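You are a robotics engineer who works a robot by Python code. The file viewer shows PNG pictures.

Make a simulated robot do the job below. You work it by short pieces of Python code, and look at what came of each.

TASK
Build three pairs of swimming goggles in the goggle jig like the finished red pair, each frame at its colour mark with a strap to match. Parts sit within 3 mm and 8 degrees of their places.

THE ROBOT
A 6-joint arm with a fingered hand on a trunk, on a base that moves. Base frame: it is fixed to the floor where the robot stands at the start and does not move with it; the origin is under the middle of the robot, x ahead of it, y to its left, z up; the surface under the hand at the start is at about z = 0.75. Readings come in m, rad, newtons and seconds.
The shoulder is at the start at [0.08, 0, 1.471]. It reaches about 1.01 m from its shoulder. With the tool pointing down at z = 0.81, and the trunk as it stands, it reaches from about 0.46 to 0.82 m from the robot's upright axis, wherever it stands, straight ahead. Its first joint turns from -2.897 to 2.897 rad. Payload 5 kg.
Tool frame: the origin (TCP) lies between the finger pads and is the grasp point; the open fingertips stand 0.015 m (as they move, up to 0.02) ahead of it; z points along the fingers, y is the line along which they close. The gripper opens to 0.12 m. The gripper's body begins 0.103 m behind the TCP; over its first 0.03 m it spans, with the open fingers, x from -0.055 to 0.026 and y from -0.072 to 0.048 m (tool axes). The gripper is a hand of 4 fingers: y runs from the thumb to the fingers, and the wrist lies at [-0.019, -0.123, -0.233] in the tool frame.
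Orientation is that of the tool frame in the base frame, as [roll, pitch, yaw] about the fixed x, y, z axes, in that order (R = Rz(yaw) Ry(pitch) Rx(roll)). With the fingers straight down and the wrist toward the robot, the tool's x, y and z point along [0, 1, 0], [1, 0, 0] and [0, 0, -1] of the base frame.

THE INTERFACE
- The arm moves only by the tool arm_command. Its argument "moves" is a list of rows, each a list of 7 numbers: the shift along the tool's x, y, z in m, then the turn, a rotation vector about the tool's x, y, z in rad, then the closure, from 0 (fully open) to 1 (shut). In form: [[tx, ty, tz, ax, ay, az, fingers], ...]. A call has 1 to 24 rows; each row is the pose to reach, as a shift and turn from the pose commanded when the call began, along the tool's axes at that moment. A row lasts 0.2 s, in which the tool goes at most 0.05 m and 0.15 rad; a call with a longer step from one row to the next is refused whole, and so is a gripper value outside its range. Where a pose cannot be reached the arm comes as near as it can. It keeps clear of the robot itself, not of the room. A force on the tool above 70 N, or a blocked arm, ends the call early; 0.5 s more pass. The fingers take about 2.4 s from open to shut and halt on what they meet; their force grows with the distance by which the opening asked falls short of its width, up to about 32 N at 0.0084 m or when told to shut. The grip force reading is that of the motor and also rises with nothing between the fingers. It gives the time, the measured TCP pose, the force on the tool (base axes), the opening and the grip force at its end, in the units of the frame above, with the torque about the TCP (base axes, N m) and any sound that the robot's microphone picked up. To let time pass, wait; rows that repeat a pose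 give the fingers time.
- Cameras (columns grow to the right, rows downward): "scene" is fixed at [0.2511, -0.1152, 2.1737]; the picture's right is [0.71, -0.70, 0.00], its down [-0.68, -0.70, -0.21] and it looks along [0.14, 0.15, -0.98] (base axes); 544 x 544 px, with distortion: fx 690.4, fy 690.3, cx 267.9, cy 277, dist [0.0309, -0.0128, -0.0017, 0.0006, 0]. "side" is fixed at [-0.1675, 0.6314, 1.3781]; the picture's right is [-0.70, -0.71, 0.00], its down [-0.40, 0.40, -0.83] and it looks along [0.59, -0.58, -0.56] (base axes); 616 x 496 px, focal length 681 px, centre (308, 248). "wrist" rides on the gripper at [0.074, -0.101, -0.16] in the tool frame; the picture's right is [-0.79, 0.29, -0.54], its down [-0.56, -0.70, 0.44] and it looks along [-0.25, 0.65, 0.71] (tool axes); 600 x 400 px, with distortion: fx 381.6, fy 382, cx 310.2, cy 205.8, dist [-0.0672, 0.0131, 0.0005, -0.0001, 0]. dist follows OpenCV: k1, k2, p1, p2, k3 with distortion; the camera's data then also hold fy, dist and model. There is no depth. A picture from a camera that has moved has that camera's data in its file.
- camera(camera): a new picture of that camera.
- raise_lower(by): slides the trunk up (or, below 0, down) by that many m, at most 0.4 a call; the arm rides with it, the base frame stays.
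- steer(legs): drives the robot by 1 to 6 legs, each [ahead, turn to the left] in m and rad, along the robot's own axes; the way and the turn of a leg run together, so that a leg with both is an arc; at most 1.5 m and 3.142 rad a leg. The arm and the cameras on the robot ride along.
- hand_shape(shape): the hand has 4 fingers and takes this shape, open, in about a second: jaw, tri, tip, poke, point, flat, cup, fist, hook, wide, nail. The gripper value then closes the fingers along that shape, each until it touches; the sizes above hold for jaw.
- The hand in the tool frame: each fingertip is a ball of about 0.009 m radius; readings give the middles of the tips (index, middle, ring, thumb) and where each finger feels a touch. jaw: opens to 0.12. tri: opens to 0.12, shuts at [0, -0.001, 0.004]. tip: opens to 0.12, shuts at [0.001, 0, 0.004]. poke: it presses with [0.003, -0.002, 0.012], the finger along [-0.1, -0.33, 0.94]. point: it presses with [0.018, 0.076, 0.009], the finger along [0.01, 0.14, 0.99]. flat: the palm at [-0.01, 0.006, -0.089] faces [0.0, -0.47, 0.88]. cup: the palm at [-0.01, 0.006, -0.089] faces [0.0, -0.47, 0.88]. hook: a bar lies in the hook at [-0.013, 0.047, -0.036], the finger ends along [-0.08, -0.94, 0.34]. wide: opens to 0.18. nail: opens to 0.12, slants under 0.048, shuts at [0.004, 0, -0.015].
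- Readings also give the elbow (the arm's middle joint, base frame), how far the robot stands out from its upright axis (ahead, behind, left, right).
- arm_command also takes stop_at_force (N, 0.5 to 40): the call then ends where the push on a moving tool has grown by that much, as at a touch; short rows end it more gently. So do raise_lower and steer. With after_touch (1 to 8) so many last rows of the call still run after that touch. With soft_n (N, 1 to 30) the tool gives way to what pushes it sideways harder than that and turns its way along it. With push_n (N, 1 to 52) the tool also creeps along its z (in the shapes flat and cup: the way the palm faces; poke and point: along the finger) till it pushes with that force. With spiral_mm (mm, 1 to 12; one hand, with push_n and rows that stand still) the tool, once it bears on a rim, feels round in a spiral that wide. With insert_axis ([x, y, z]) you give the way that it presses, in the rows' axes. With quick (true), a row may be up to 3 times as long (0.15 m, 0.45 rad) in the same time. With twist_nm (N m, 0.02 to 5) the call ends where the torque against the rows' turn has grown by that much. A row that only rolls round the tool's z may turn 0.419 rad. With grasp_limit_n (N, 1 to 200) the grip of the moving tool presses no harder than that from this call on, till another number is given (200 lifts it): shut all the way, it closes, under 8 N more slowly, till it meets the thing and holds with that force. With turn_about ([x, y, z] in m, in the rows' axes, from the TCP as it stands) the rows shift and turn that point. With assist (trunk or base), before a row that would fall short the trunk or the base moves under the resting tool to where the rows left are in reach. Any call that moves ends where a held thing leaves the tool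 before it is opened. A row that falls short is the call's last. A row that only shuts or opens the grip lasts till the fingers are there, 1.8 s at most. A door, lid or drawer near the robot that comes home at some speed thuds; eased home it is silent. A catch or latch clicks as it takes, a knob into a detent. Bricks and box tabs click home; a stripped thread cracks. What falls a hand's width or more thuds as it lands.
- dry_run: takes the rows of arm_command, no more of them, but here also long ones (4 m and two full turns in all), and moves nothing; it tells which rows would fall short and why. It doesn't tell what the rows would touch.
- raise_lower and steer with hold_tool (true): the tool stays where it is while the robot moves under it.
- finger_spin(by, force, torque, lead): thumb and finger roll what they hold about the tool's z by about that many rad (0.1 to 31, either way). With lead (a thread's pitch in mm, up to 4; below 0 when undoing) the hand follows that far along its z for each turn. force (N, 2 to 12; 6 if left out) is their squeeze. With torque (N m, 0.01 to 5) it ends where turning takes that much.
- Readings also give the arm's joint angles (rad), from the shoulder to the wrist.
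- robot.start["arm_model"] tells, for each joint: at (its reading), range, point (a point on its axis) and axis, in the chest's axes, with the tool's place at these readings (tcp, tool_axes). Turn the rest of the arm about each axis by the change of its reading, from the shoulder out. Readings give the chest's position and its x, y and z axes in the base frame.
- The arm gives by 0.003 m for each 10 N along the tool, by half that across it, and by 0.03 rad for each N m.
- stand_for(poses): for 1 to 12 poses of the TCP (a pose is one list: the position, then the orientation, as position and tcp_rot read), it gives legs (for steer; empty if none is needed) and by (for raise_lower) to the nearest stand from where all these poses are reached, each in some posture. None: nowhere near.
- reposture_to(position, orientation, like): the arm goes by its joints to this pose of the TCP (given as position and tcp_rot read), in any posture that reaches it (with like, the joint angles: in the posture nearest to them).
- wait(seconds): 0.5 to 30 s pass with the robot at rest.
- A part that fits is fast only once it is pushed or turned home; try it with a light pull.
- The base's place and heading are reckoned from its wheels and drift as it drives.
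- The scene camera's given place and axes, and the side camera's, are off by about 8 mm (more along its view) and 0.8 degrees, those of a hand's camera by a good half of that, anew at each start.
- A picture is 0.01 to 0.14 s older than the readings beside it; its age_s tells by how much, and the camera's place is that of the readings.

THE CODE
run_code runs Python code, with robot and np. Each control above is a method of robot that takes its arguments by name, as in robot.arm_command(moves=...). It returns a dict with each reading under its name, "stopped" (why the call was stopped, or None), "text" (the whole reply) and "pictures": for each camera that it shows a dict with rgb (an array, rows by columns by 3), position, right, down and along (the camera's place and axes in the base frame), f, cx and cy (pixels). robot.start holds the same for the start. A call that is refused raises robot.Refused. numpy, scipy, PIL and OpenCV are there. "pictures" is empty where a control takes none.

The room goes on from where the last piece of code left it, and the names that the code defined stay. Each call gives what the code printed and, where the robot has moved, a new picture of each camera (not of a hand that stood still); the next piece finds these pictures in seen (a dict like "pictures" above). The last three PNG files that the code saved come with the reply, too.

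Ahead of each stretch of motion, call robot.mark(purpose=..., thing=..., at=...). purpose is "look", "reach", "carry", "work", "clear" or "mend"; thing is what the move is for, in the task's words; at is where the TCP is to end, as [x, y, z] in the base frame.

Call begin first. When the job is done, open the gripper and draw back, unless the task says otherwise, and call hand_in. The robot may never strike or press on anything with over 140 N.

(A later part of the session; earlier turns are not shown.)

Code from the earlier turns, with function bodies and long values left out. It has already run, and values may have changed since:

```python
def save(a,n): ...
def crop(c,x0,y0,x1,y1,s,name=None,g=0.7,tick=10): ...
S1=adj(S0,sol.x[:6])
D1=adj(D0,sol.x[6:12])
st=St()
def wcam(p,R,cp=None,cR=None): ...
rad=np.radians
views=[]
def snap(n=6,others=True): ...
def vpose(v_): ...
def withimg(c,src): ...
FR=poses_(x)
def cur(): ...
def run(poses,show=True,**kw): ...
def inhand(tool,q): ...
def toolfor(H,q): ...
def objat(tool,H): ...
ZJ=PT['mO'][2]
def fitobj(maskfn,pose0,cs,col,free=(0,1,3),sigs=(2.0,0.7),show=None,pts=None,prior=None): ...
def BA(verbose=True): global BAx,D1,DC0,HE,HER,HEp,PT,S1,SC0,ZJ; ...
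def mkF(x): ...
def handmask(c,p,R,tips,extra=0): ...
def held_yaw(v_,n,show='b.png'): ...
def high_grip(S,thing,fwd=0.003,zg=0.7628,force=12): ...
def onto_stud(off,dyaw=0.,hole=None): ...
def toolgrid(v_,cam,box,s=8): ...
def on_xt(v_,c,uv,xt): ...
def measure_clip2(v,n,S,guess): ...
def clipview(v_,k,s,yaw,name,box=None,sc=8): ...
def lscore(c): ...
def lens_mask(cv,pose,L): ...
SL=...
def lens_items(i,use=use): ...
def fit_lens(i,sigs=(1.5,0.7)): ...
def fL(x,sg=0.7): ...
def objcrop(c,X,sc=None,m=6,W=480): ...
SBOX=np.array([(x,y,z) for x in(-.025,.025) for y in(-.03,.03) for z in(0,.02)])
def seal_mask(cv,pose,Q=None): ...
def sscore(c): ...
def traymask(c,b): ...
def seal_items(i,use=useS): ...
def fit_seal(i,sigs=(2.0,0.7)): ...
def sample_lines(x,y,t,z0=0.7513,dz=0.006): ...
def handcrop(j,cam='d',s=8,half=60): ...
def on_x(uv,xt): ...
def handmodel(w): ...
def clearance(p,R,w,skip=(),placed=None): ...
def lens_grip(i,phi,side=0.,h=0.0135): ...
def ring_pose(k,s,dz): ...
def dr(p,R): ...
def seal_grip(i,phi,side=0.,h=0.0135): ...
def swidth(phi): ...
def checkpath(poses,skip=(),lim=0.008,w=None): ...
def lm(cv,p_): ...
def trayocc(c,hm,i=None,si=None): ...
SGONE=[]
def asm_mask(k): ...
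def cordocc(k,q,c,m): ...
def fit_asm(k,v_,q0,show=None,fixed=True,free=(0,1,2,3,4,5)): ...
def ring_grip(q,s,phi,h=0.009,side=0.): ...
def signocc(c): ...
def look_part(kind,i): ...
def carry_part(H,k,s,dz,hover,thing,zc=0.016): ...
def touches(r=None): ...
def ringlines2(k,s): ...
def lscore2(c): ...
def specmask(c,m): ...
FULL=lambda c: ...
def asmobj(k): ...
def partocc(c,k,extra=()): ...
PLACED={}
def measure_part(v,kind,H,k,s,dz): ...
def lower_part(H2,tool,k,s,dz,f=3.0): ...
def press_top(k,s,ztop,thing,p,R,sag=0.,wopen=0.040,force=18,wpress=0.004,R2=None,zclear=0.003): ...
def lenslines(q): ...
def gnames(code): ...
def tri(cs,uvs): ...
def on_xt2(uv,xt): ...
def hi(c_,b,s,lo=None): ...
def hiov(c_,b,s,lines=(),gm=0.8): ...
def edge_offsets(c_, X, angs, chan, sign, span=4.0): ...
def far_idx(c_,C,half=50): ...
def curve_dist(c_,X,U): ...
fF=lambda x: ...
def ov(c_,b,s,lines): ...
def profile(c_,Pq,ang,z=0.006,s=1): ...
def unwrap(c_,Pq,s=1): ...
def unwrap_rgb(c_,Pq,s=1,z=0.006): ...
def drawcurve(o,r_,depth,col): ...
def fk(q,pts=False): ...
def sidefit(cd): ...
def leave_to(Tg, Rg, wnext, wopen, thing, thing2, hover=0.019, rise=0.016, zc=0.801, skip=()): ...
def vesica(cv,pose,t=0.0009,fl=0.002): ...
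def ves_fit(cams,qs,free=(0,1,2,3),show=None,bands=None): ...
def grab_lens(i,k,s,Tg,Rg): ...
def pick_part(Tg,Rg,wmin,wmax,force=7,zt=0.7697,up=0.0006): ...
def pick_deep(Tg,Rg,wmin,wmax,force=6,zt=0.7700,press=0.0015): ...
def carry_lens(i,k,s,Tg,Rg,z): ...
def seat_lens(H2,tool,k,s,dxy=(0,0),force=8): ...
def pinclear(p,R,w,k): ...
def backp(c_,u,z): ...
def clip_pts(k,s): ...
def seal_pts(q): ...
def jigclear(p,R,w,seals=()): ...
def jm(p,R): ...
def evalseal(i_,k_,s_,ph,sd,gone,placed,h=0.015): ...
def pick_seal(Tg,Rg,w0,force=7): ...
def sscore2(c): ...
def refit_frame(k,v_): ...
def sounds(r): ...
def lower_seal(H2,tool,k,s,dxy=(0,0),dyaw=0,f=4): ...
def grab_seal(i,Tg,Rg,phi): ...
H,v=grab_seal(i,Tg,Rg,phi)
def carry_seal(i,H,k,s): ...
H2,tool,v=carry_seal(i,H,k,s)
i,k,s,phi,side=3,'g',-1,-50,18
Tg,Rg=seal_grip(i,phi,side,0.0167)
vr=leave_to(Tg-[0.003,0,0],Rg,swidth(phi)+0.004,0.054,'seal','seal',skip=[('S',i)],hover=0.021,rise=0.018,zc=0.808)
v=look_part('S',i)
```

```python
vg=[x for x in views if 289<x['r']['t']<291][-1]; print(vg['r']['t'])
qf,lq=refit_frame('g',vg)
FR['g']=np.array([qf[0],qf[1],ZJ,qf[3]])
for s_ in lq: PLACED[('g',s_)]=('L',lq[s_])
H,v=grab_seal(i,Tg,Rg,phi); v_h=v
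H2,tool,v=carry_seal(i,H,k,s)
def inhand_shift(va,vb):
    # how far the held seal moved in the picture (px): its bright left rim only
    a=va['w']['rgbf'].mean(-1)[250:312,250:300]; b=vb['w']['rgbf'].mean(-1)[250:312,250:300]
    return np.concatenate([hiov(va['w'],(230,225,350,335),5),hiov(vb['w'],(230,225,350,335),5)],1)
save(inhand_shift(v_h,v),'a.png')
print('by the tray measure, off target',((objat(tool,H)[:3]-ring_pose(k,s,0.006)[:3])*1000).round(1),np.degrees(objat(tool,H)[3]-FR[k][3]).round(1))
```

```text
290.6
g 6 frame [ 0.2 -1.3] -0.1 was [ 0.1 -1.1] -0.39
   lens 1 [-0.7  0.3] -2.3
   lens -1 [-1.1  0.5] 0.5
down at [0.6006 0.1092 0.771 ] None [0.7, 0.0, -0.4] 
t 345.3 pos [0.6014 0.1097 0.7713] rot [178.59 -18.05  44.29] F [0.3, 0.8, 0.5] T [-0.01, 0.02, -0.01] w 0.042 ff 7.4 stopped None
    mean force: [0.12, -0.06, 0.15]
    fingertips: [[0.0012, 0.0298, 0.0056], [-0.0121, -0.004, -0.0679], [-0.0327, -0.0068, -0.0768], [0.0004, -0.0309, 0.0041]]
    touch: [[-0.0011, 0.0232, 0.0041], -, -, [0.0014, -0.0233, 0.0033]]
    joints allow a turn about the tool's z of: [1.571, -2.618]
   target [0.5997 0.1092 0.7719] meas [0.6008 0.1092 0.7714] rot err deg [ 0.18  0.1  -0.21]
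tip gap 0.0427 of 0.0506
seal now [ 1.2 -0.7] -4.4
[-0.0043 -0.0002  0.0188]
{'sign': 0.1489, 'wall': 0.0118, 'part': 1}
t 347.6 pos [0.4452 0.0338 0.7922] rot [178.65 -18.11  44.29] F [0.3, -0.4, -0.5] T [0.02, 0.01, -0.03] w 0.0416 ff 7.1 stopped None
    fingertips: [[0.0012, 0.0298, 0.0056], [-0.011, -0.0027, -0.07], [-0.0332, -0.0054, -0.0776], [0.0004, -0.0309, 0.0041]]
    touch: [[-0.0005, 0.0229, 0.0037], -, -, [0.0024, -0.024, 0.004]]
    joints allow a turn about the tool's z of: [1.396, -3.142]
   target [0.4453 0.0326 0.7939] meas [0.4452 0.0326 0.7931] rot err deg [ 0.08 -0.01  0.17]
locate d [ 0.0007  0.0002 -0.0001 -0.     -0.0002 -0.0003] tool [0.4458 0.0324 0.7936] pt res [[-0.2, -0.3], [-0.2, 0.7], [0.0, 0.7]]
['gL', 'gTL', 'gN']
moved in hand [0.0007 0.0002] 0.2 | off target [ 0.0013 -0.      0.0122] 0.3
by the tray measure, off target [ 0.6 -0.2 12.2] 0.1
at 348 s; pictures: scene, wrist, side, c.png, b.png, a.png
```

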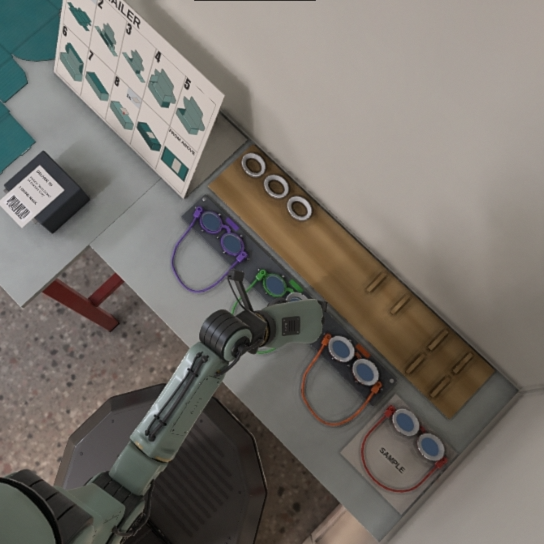

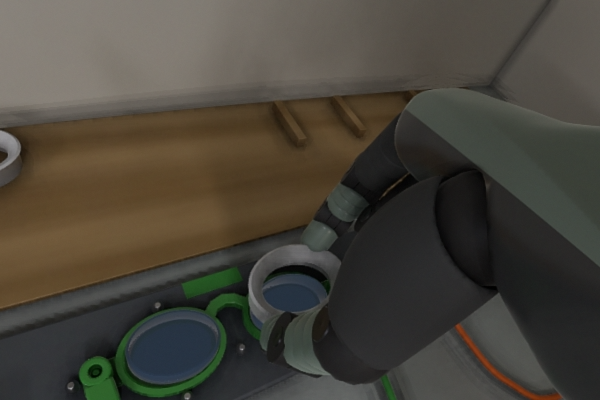

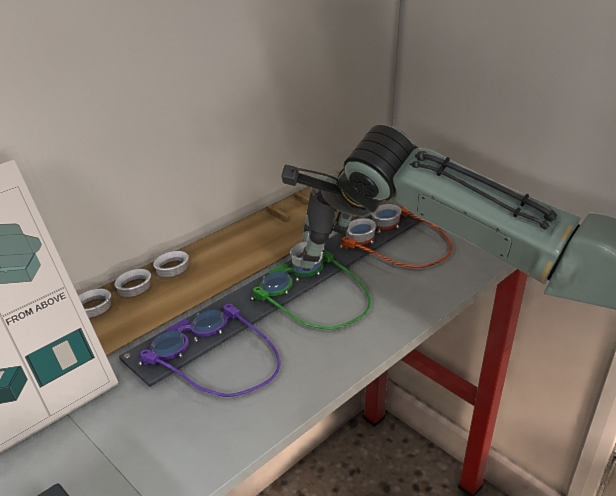

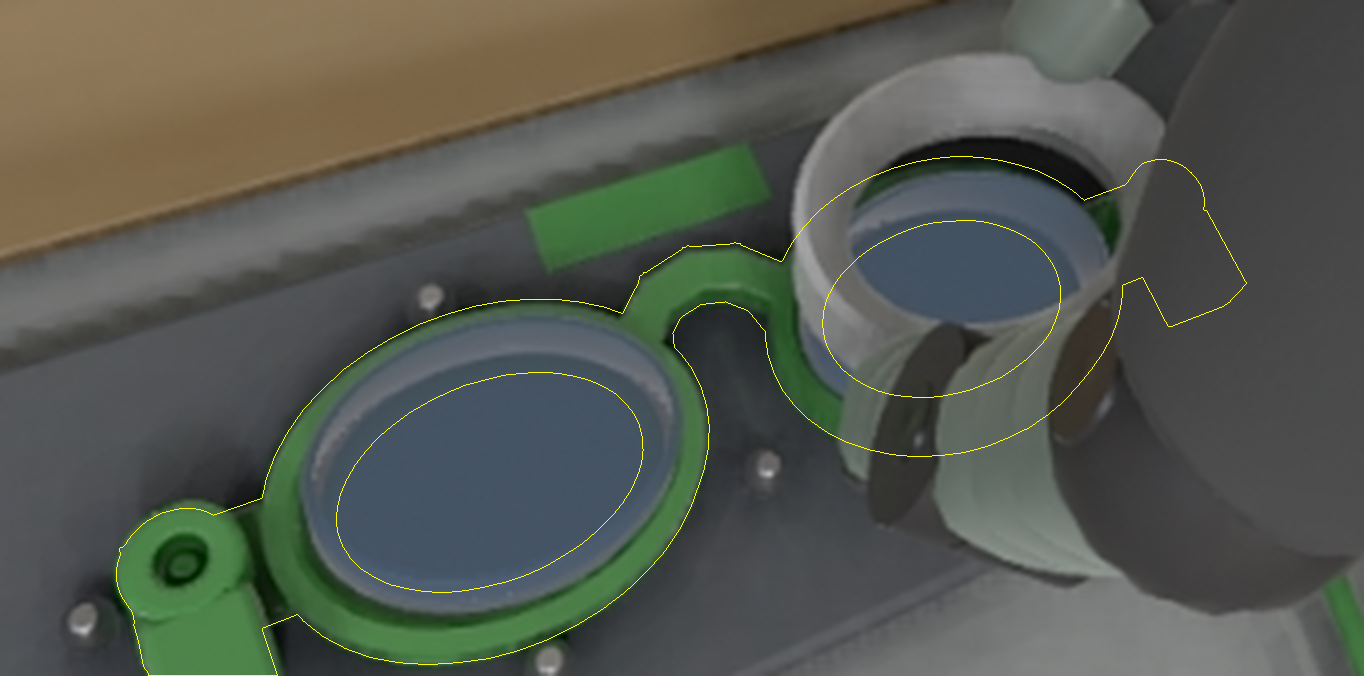

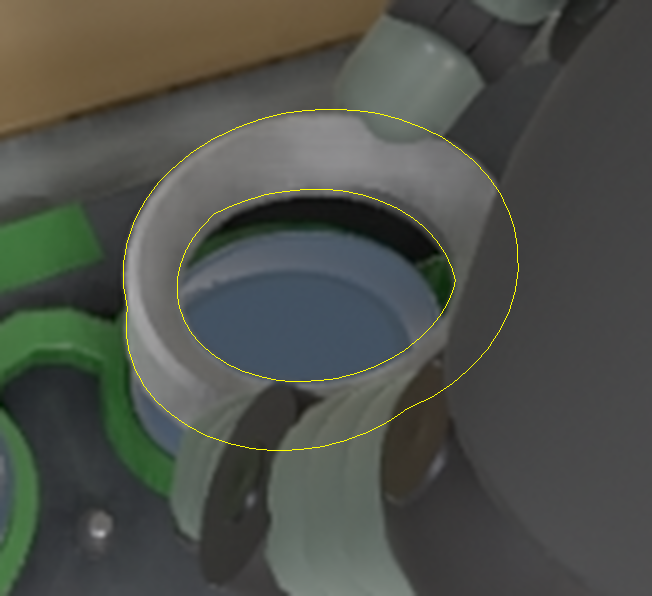

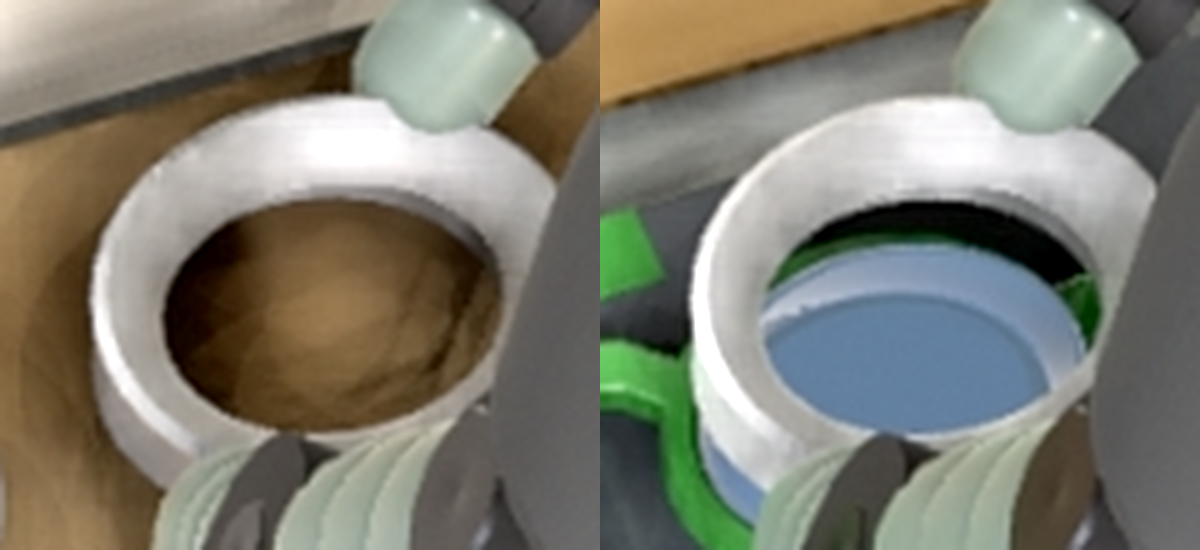

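```python
gap,Tp=lower_seal(H,tool,k,s,(-0.0005,0.0002),0.0,f=5)
v=snap(); save(hiov(v['w'],(190,210,360,370),7),'a.png')
```

```text
resistance 0.0001 above seat False [-0.1, 0.7, 3.6] [0.0, 0.01, -0.04] 0.0415 z 0.7814564110676584 ['heard: snap'] [[-0.0014  0.0233  0.0035]
 [ 0.0025 -0.0241  0.0046]]
at 350 s; pictures: scene, wrist, side, a.png
```

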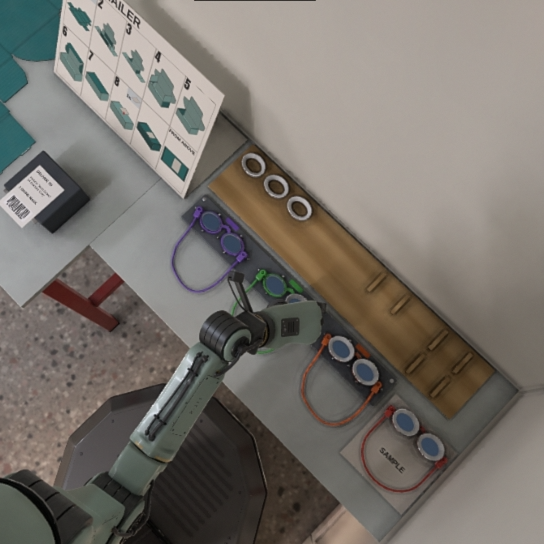

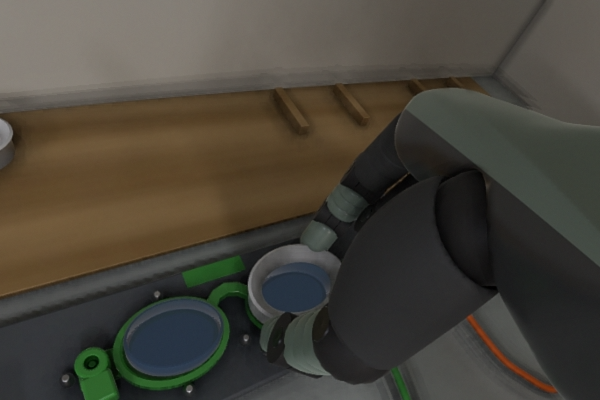

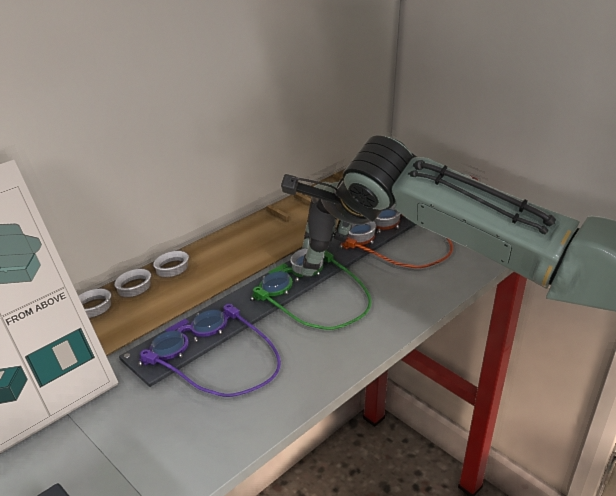

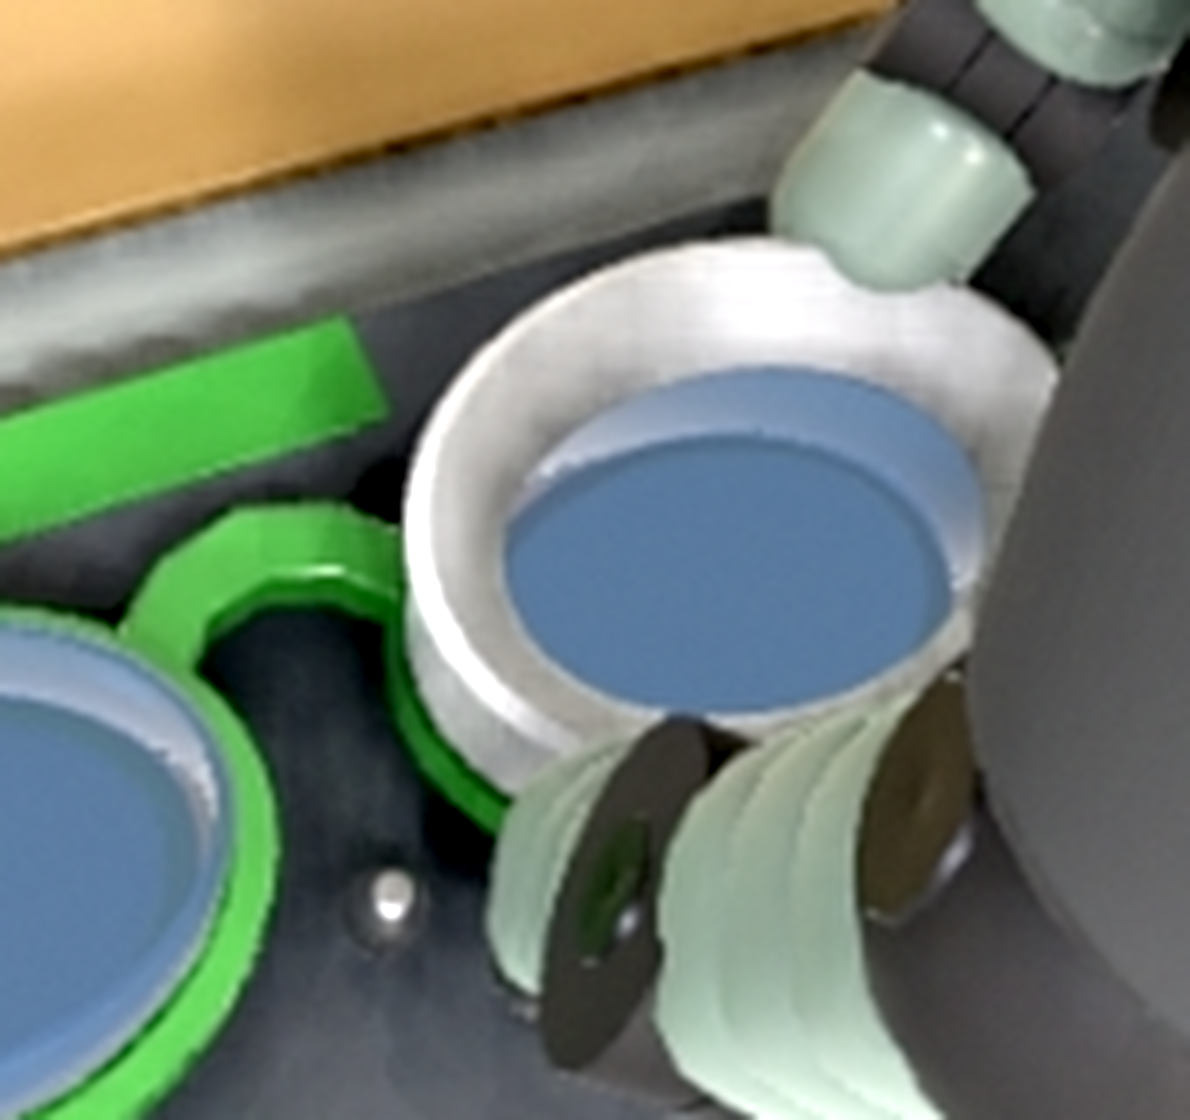

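```python
PLACED[(k,s)]=('S',np.r_[ring_pose(k,s,0.006),0,0])
done=[('o',-1),('o',1),('g',-1)]
i,k,s,phi,side=2,'g',1,-42,17
print(evalseal(i,k,s,phi,side,SGONE,done,h=0.0167))
Tg,Rg=seal_grip(i,phi,side,0.0167); print(Tg,swidth(phi))
vr=leave_to(Tg-[0.003,0,0],Rg,swidth(phi)+0.0045,0.055,'seal','seal',skip=[('S',i)],hover=0.021,rise=0.018,zc=0.808)
v=look_part('S',i)
save(crop(vr['w'],40,220,400,400,3.6),'a.png')
qf,lq=refit_frame('g',vr)
```

```text
{'wall': 0.0054, 'sign': 0.0747, 'part': 0.0145, 'clip': np.float64(0.0034), 'seal': np.float64(0.0136), 'jm': np.float64(0.75)}
[0.6001 0.1785 0.772 ] 0.04901237256716387
released 0.053 [-0.9, -0.6, -0.4] None []
{'sign': 0.0776, 'wall': 0.0085, 'part': 0.0241}
t 353.4 pos [0.5965 0.179  0.7926] rot [178.59 -16.9   44.23] F [0.3, -0.2, -0.2] T [0.01, 0.01, -0.03] w 0.0531 ff 0.0 stopped None
    fingertips: [[0.0, 0.036, 0.0049], [-0.0113, -0.0042, -0.0561], [-0.0325, -0.0078, -0.0645], [0.0, -0.037, 0.0033]]
    joints allow a turn about the tool's z of: [1.396, -2.793]
   target [0.5971 0.1785 0.793 ] meas [0.5962 0.1789 0.7928] rot err deg [0.07 0.18 0.04]
S 2 seen off by [-0.0003  0.0002] 0.9
g 3 frame [ 0.7 -1.1] -1.45 was [ 0.2 -1.3] -0.1
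   lens 1 [-0.6 -0.1] -2.1
at 353 s; pictures: scene, wrist, side, b.png, a.png
```

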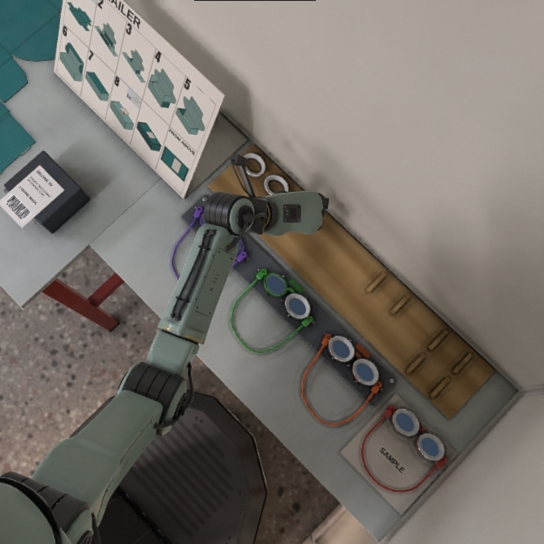

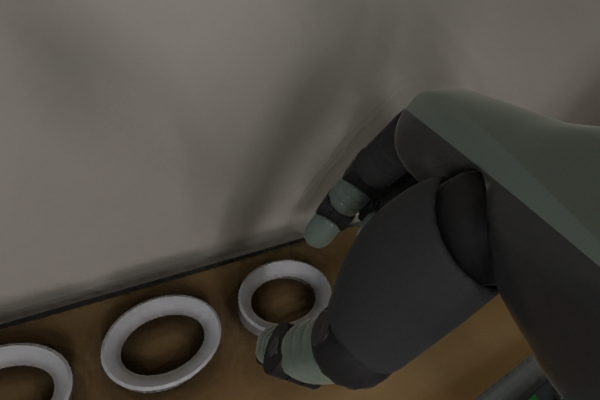

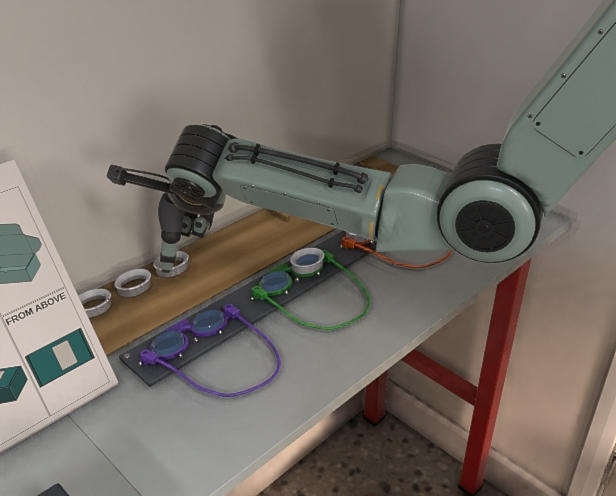

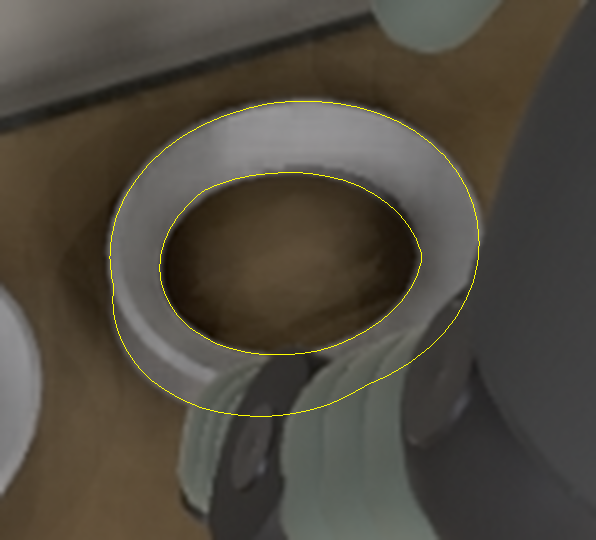

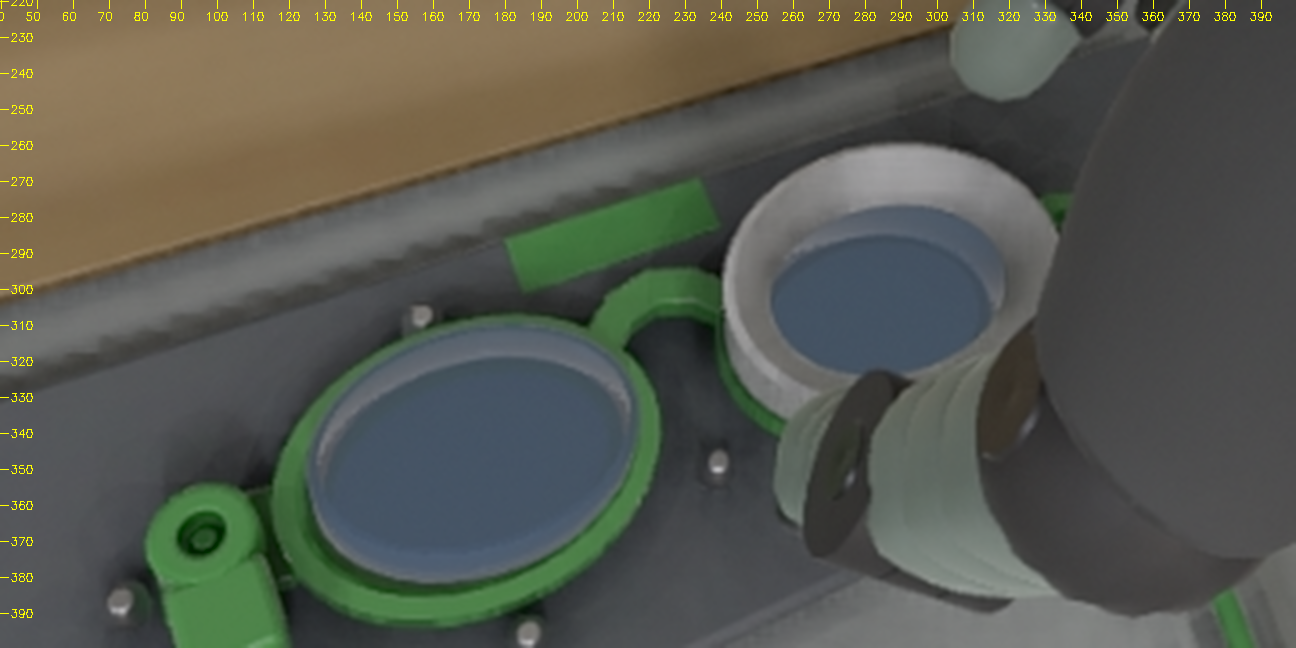

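```python
FR['g']=np.array([qf[0],qf[1],ZJ,qf[3]])
for s_ in lq: PLACED[('g',s_)]=('L',lq[s_])
PLACED[('g',-1)]=('S',np.r_[ring_pose('g',-1,0.006),0,0])
H,v=grab_seal(i,Tg,Rg,phi); v_h=v
H2,tool,v=carry_seal(i,H,k,s)
save(inhand_shift(v_h,v),'a.png')
print('by the tray measure, off target',((objat(tool,H)[:3]-ring_pose(k,s,0.006)[:3])*1000).round(1),np.degrees(objat(tool,H)[3]-FR[k][3]).round(1))
```

```text
down at [0.5998 0.1782 0.7719] stopped in row 6: the force on the tool changed by as much as was asked; the commanded pose now lies on the row's line, as far along as the tool got [0.9, 0.9, -0.6] [[-0.0067 -0.0405  0.0149]]
Traceback (most recent call last):
  File "code218", line 4, in <module>
    H,v=grab_seal(i,Tg,Rg,phi); v_h=v
        ~~~~~~~~~^^^^^^^^^^^^^
  File "code211", line 8, in grab_seal
    r=pick_seal(Tg,Rg,swidth(phi))
  File "code206", line 4, in pick_seal
    if r['stopped']: raise RuntimeError('met something')
                     ^^^^^^^^^^^^^^^^^^^^^^^^^^^^^^^^^^^
RuntimeError: met something
at 355 s; pictures: scene, wrist, side
```

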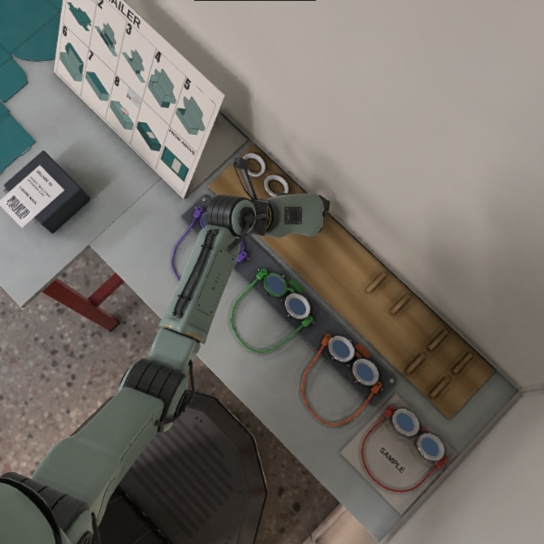

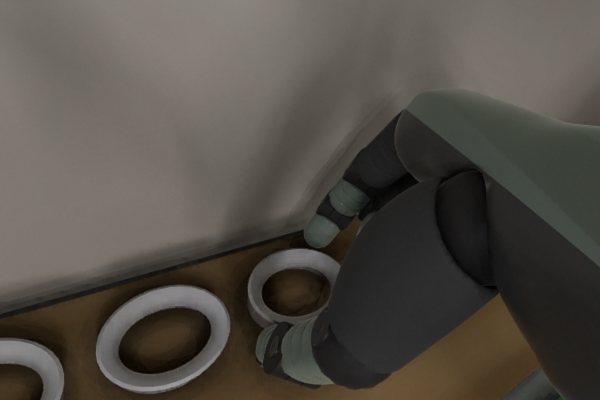

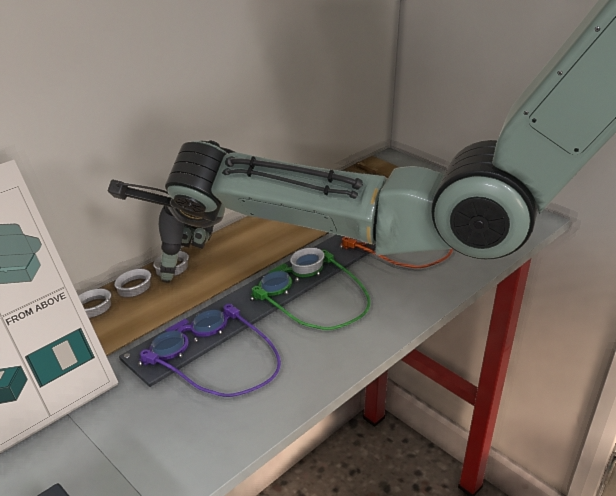

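```python
def close_seal(i,Tg,Rg,phi,up=0.001):
    p0=np.r_[Tg[:2],st.m[0][2]-0.0002]; st.est=(p0,Rg); T2=p0+[0,0,up]
    r=run([(T2,Rg,st.g)]+[(T2,Rg,1.0)]*4,grasp_limit_n=7); st.est=(T2.copy(),Rg)
    tips=np.array(r['fingertips']); w=tips[0,1]-tips[3,1]-0.018; print('tip gap %.4f of %.4f'%(w,swidth(phi)))
    assert swidth(phi)-0.012<w<swidth(phi)+0.003 and r['finger_force']>3
    v=snap(); p,R=vpose(v); c=withimg(wcam(p,R,HEp,HER),v['w']); hm=handmask(None,None,None,v['tips'])
    qq=fitobj(lambda cv,p_:seal_mask(cv,p_),np.r_[SL[i][:2],0.7525,SL[i][3]],[(c,np.maximum(signocc(c),trayocc(c,hm,None,i)))],sscore,pts=SBOX,show='a.png',prior=[.003,.003,.003,.1,1,1])
    print('seal now',((qq[:2]-np.array(SL[i][:2]))*1000).round(1),np.degrees(qq[3]-SL[i][3]).round(1))
    H=inhand((p,R),qq); print(H[0]); return H,v
H,v=close_seal(i,Tg,Rg,phi); v_h=v
tc=touches(); assert tc[:,2].mean()<0.007
H2,tool,v=carry_seal(i,H,k,s)
save(inhand_shift(v_h,v),'a.png')
print('by the tray measure, off target',((objat(tool,H)[:3]-ring_pose(k,s,0.006)[:3])*1000).round(1),np.degrees(objat(tool,H)[3]-FR[k][3]).round(1))
```

```text
t 357.5 pos [0.6018 0.1775 0.772 ] rot [178.25 -17.02  44.  ] F [-0.2, 0.0, 0.2] T [0.02, 0.01, 0.03] w 0.0393 ff 6.8 stopped None
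    mean force: [0.03, 0.01, -0.03]
    fingertips: [[0.0001, 0.0289, 0.0049], [-0.0114, -0.0041, -0.0683], [-0.0328, -0.0076, -0.076], [-0.0002, -0.0309, 0.0039]]
    touch: [[-0.001, 0.0219, 0.0041], -, -, [0.001, -0.0229, 0.0047]]
    joints allow a turn about the tool's z of: [1.047, -2.618]
   target [0.6001 0.1785 0.7727] meas [0.6001 0.1777 0.772 ] rot err deg [-0.12 -0.06 -0.28]
tip gap 0.0418 of 0.0490
seal now [-0.4 -1.6] -1.4
[-0.005  -0.0002  0.0192]
{'sign': 0.078, 'wall': 0.0111, 'part': 1}
t 359.8 pos [0.4471 0.1005 0.7944] rot [177.96 -17.13  47.44] F [-0.6, 0.4, -0.4] T [-0.01, 0.0, 0.02] w 0.0399 ff 7.2 stopped None
    fingertips: [[-0.0005, 0.0279, 0.0042], [-0.0114, -0.0021, -0.0699], [-0.0341, -0.0047, -0.0776], [-0.0002, -0.0309, 0.0039]]
    touch: [[-0.0008, 0.0221, 0.0051], -, -, [0.0012, -0.0232, 0.0042]]
    joints allow a turn about the tool's z of: [1.222, -3.316]
   target [0.4473 0.0995 0.7945] meas [0.446  0.1    0.7943] rot err deg [-0.14 -0.36 -0.49]
locate d [ 0.0011  0.0003 -0.0003 -0.0001 -0.0003 -0.0012] tool [0.447  0.1    0.7941] pt res [[0.6, -0.5], [-0.2, 0.2], [0.1, -0.3]]
['pTR', 'pR', 'gL']
moved in hand [0.0007 0.0004] 0.6 | off target [0.0005 0.0009 0.0121] 0.1
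by the tray measure, off target [-0.2  0.5 12.1] -0.5
at 360 s; pictures: scene, wrist, side, c.png, b.png, a.png
```

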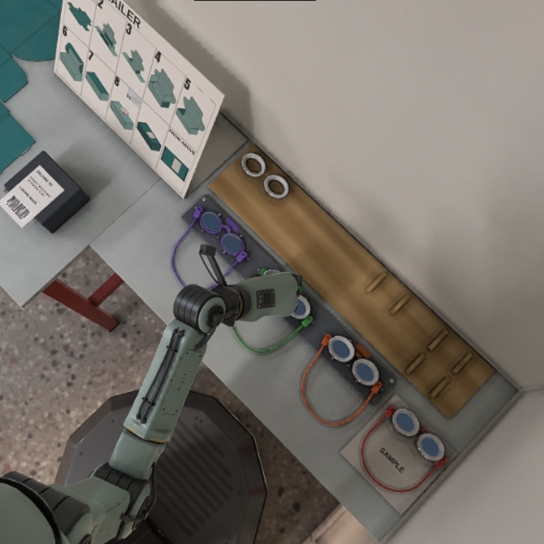

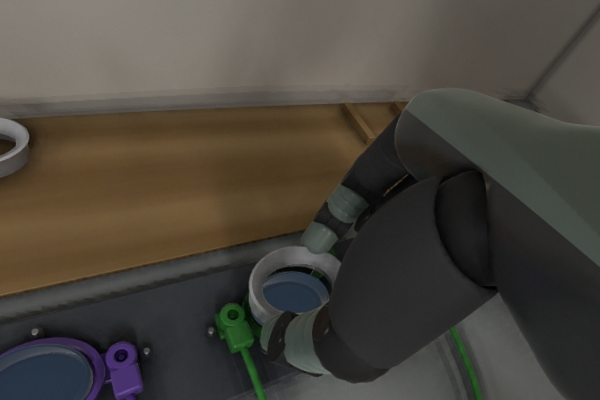

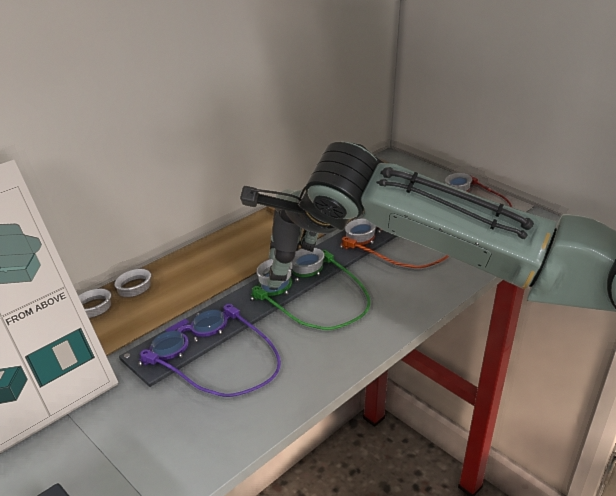

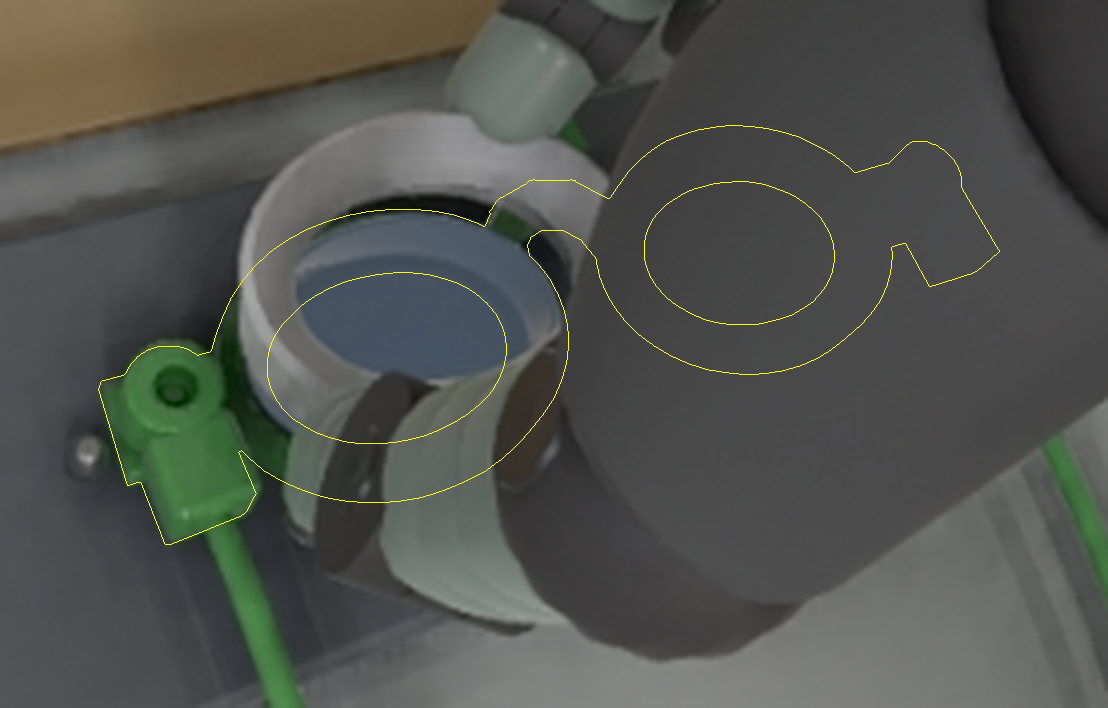

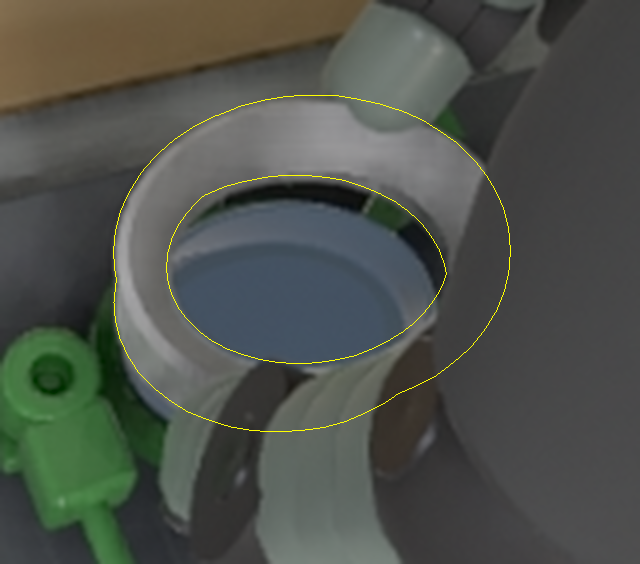

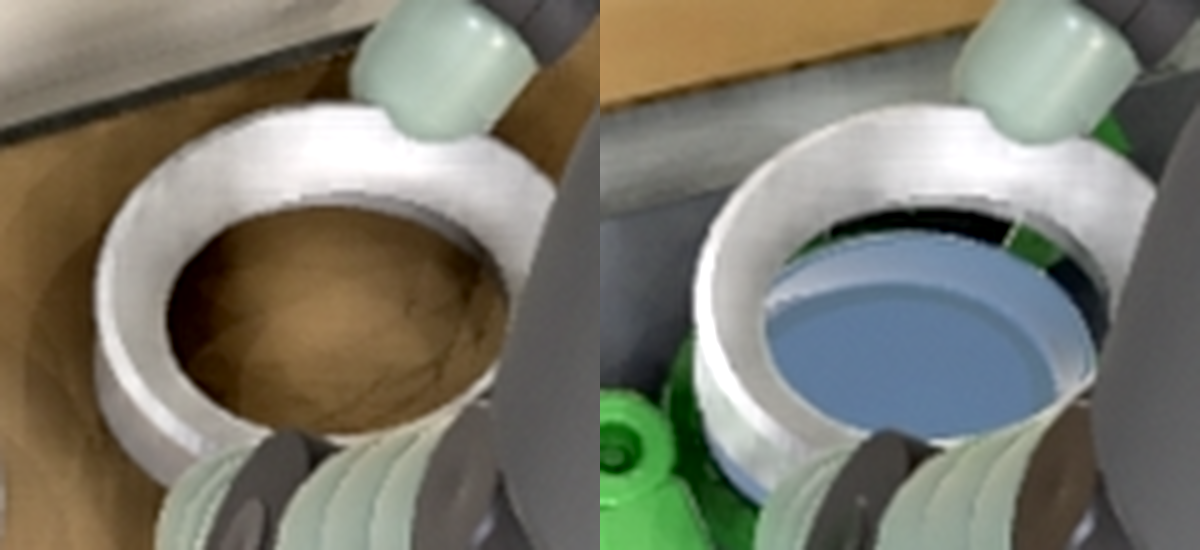

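```python
gap,Tp=lower_seal(H,tool,k,s,(-0.0001,-0.0003),-0.5,f=5)
v=snap(); save(hiov(v['w'],(190,210,360,370),7),'a.png')
```

```text
resistance -0.0007 above seat False [-3.2, -0.7, 4.0] [0.07, 0.05, 0.0] 0.0405 z 0.781348152140459 ['heard: snap'] [[-0.001   0.0221  0.0035]
 [ 0.0008 -0.0244  0.0044]]
at 362 s; pictures: scene, wrist, side, a.png
```

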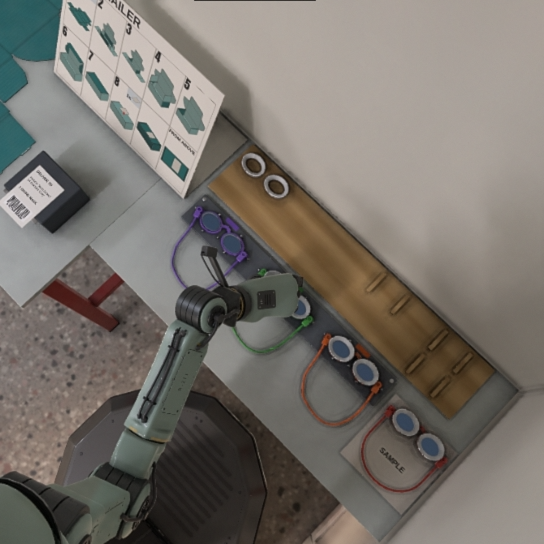

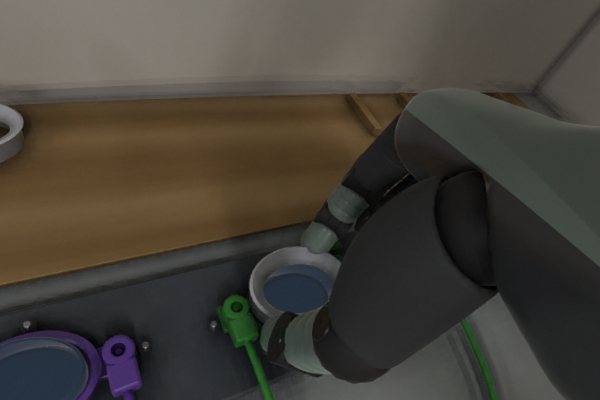

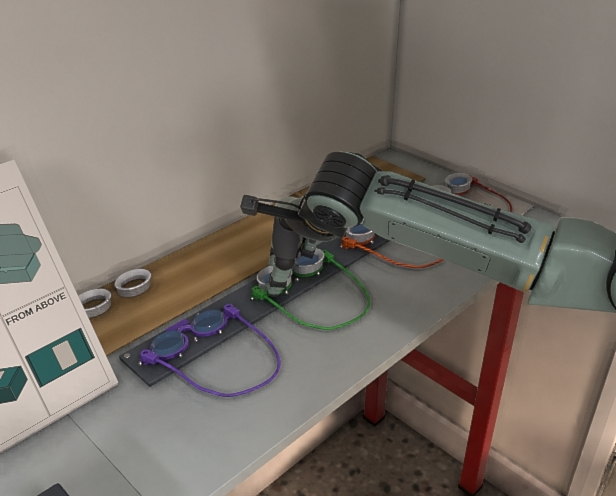

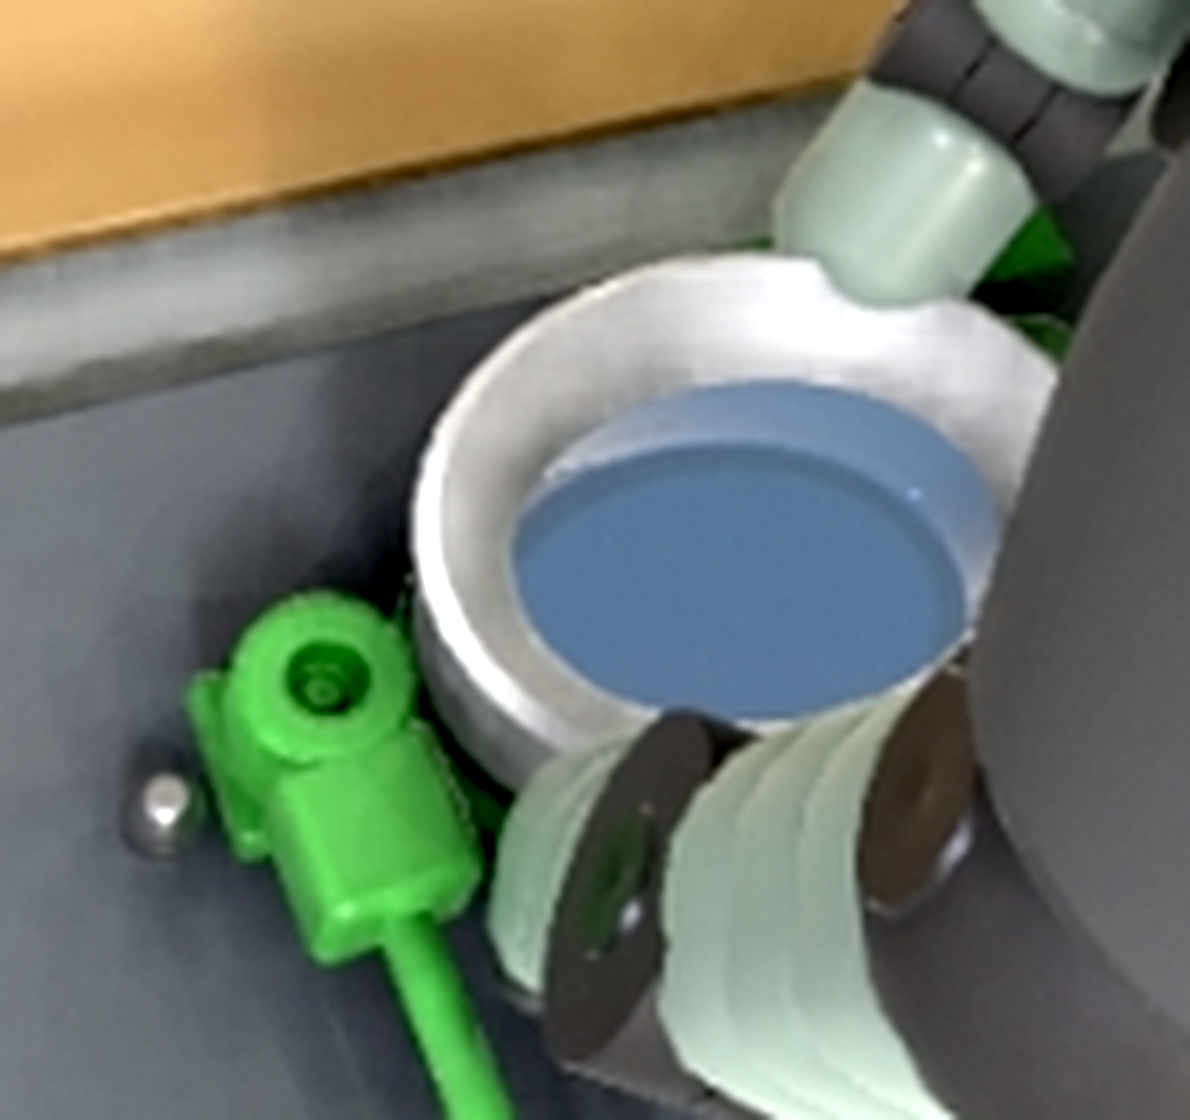

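```python
PLACED[(k,s)]=('S',np.r_[ring_pose(k,s,0.006),0,0]); done.append(('g',1))
def thumbclip(i_,k_,s_,ph,sd,h):
    Tg_,Rg_=seal_grip(i_,ph,sd,h); H_=inhand((Tg_,Rg_),np.r_[SL[i_][:2],0.7525,SL[i_][3]-rad(1.5)]); Tp_,Rp_=toolfor(H_,ring_pose(k_,s_,0.006))
    E=clip_pts(k_,s_); out=[]
    for w_ in (swidth(ph)-0.007,swidth(ph)+0.004):
        Hm=handmodel(w_); X=Tp_+Hm[:,:3]@Rp_.T; d=np.linalg.norm(X[:,None]-E[None],axis=2)-Hm[:,3][:,None]
        out+=[d[:,:-12].min(),d[:,-12:].min()]
    return (np.array(out)*1000).round(1)
print('orange left as done',thumbclip(4,'o',1,-42,16,0.0167),'green',thumbclip(2,'g',1,-42,17,0.017))
for i_ in (1,0):
  for ph,sd in ((-36,28),(-38,30),(-40,28),(-42,26),(-44,24),(-46,22)):
    print(i_,ph,sd,thumbclip(i_,'p',1,ph,sd,0.0177),evalseal(i_,'p',1,ph,sd,SGONE+([1] if i_==0 else []),done+([('p',-1)] if i_==0 else []),h=0.0177))
```

```text
orange left as done [3.2 6.4 4.4 3.5] green [4.5 9.9 4.5 6.9]
1 -36 28 [5.9 5.9 8.  3.4] {'wall': 0.0011, 'sign': 0.0584, 'part': 0.022, 'clip': np.float64(0.0031), 'seal': np.float64(0.0902), 'jm': np.float64(0.87)}
1 -38 30 [5.1 5.4 7.1 3.1] {'wall': 0.0023, 'sign': 0.0572, 'part': 0.0208, 'clip': np.float64(0.0029), 'seal': np.float64(0.0888), 'jm': np.float64(0.88)}
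1 -40 28 [4.4 5.1 6.3 3. ] {'wall': 0.0029, 'sign': 0.056, 'part': 0.0195, 'clip': np.float64(0.0028), 'seal': np.float64(0.0916), 'jm': np.float64(0.81)}
1 -42 26 [3.7 4.8 5.5 2.8] {'wall': 0.0035, 'sign': 0.0481, 'part': 0.0183, 'clip': np.float64(0.0026), 'seal': np.float64(0.094), 'jm': np.float64(0.75)}
1 -44 24 [3.1 4.4 4.7 2.6] {'wall': 0.0042, 'sign': 0.0384, 'part': 0.017, 'clip': np.float64(0.0026), 'seal': np.float64(0.0959), 'jm': np.float64(0.69)}
1 -46 22 [2.5 4.1 3.9 2.6] {'wall': 0.0049, 'sign': 0.0287, 'part': 0.0158, 'clip': np.float64(0.0025), 'seal': np.float64(0.098), 'jm': np.float64(0.63)}
0 -36 28 [5.9 5.9 8.  3.4] {'wall': 0.0042, 'sign': 0.0217, 'part': 1.0, 'clip': np.float64(0.0031), 'seal': np.float64(0.0074), 'jm': np.float64(0.87)}
0 -38 30 [5.1 5.4 7.1 3.1] {'wall': 0.0055, 'sign': 0.0232, 'part': 1.0, 'clip': np.float64(0.0029), 'seal': np.float64(0.0055), 'jm': np.float64(0.88)}
0 -40 28 [4.4 5.1 6.3 3. ] {'wall': 0.0063, 'sign': 0.0179, 'part': 1.0, 'clip': np.float64(0.0028), 'seal': np.float64(0.0072), 'jm': np.float64(0.81)}
0 -42 26 [3.7 4.8 5.5 2.8] {'wall': 0.007, 'sign': 0.0121, 'part': 1.0, 'clip': np.float64(0.0026), 'seal': np.float64(0.0079), 'jm': np.float64(0.75)}
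0 -44 24 [3.1 4.4 4.7 2.6] {'wall': 0.0077, 'sign': 0.0058, 'part': 1.0, 'clip': np.float64(0.0026), 'seal': np.float64(0.0085), 'jm': np.float64(0.69)}
0 -46 22 [2.5 4.1 3.9 2.6] {'wall': 0.0085, 'sign': -0.001, 'part': 1.0, 'clip': np.float64(0.0025), 'seal': np.float64(0.0094), 'jm': np.float64(0.63)}
at 362 s; pictures: none, as the robot has not moved
```

```python
i,k,s,phi,side=1,'p',1,-44,25
Tg,Rg=seal_grip(i,phi,side,0.0179); print(Tg,swidth(phi))
# ease the side load off the nest pin while opening
p,R=cur(); st.est=(p+[0.0006,0,0],R)
vr=leave_to(Tg-[0.003,0,0],Rg,swidth(phi)+0.004,0.054,'seal','seal',skip=[('S',i)],hover=0.020,rise=0.018,zc=0.808)
v=look_part('S',i)
save(crop(vr['w'],150,200,400,390,5),'a.png')
vp=[x for x in views if 257<x['r']['t']<259.5][-1]; print(vp['r']['t'])
qf,lq=refit_frame('p',vp)
```

```text
[0.5996 0.2471 0.7729] 0.04939362938478371
released 0.0537 [0.4, -0.7, -0.3] None []
{'sign': 0.0495, 'wall': 0.0077, 'part': 0.0261}
t 366.5 pos [0.5971 0.2473 0.7911] rot [178.08 -24.87  49.1 ] F [0.9, 0.3, -0.3] T [0.01, -0.02, -0.02] w 0.0537 ff 0.0 stopped None
    fingertips: [[-0.0003, 0.036, 0.005], [-0.0107, -0.0052, -0.0563], [-0.0327, -0.0088, -0.0652], [-0.0004, -0.0368, 0.0041]]
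    joints allow a turn about the tool's z of: [1.571, -0.873]
   target [0.5966 0.2471 0.7929] meas [0.596  0.2461 0.7915] rot err deg [-0.28 -0.07 -0.04]
S 1 seen off by [-0.0004 -0.0001] 0.1
258.2
p 7 frame [0.2 0.4] -0.99 was [0.2 0.4] -0.93
   lens 1 [0.5 0.9] 1.1
   lens -1 [-0.7  0.8] -2.0
at 366 s; pictures: scene, wrist, side, b.png, a.png
```

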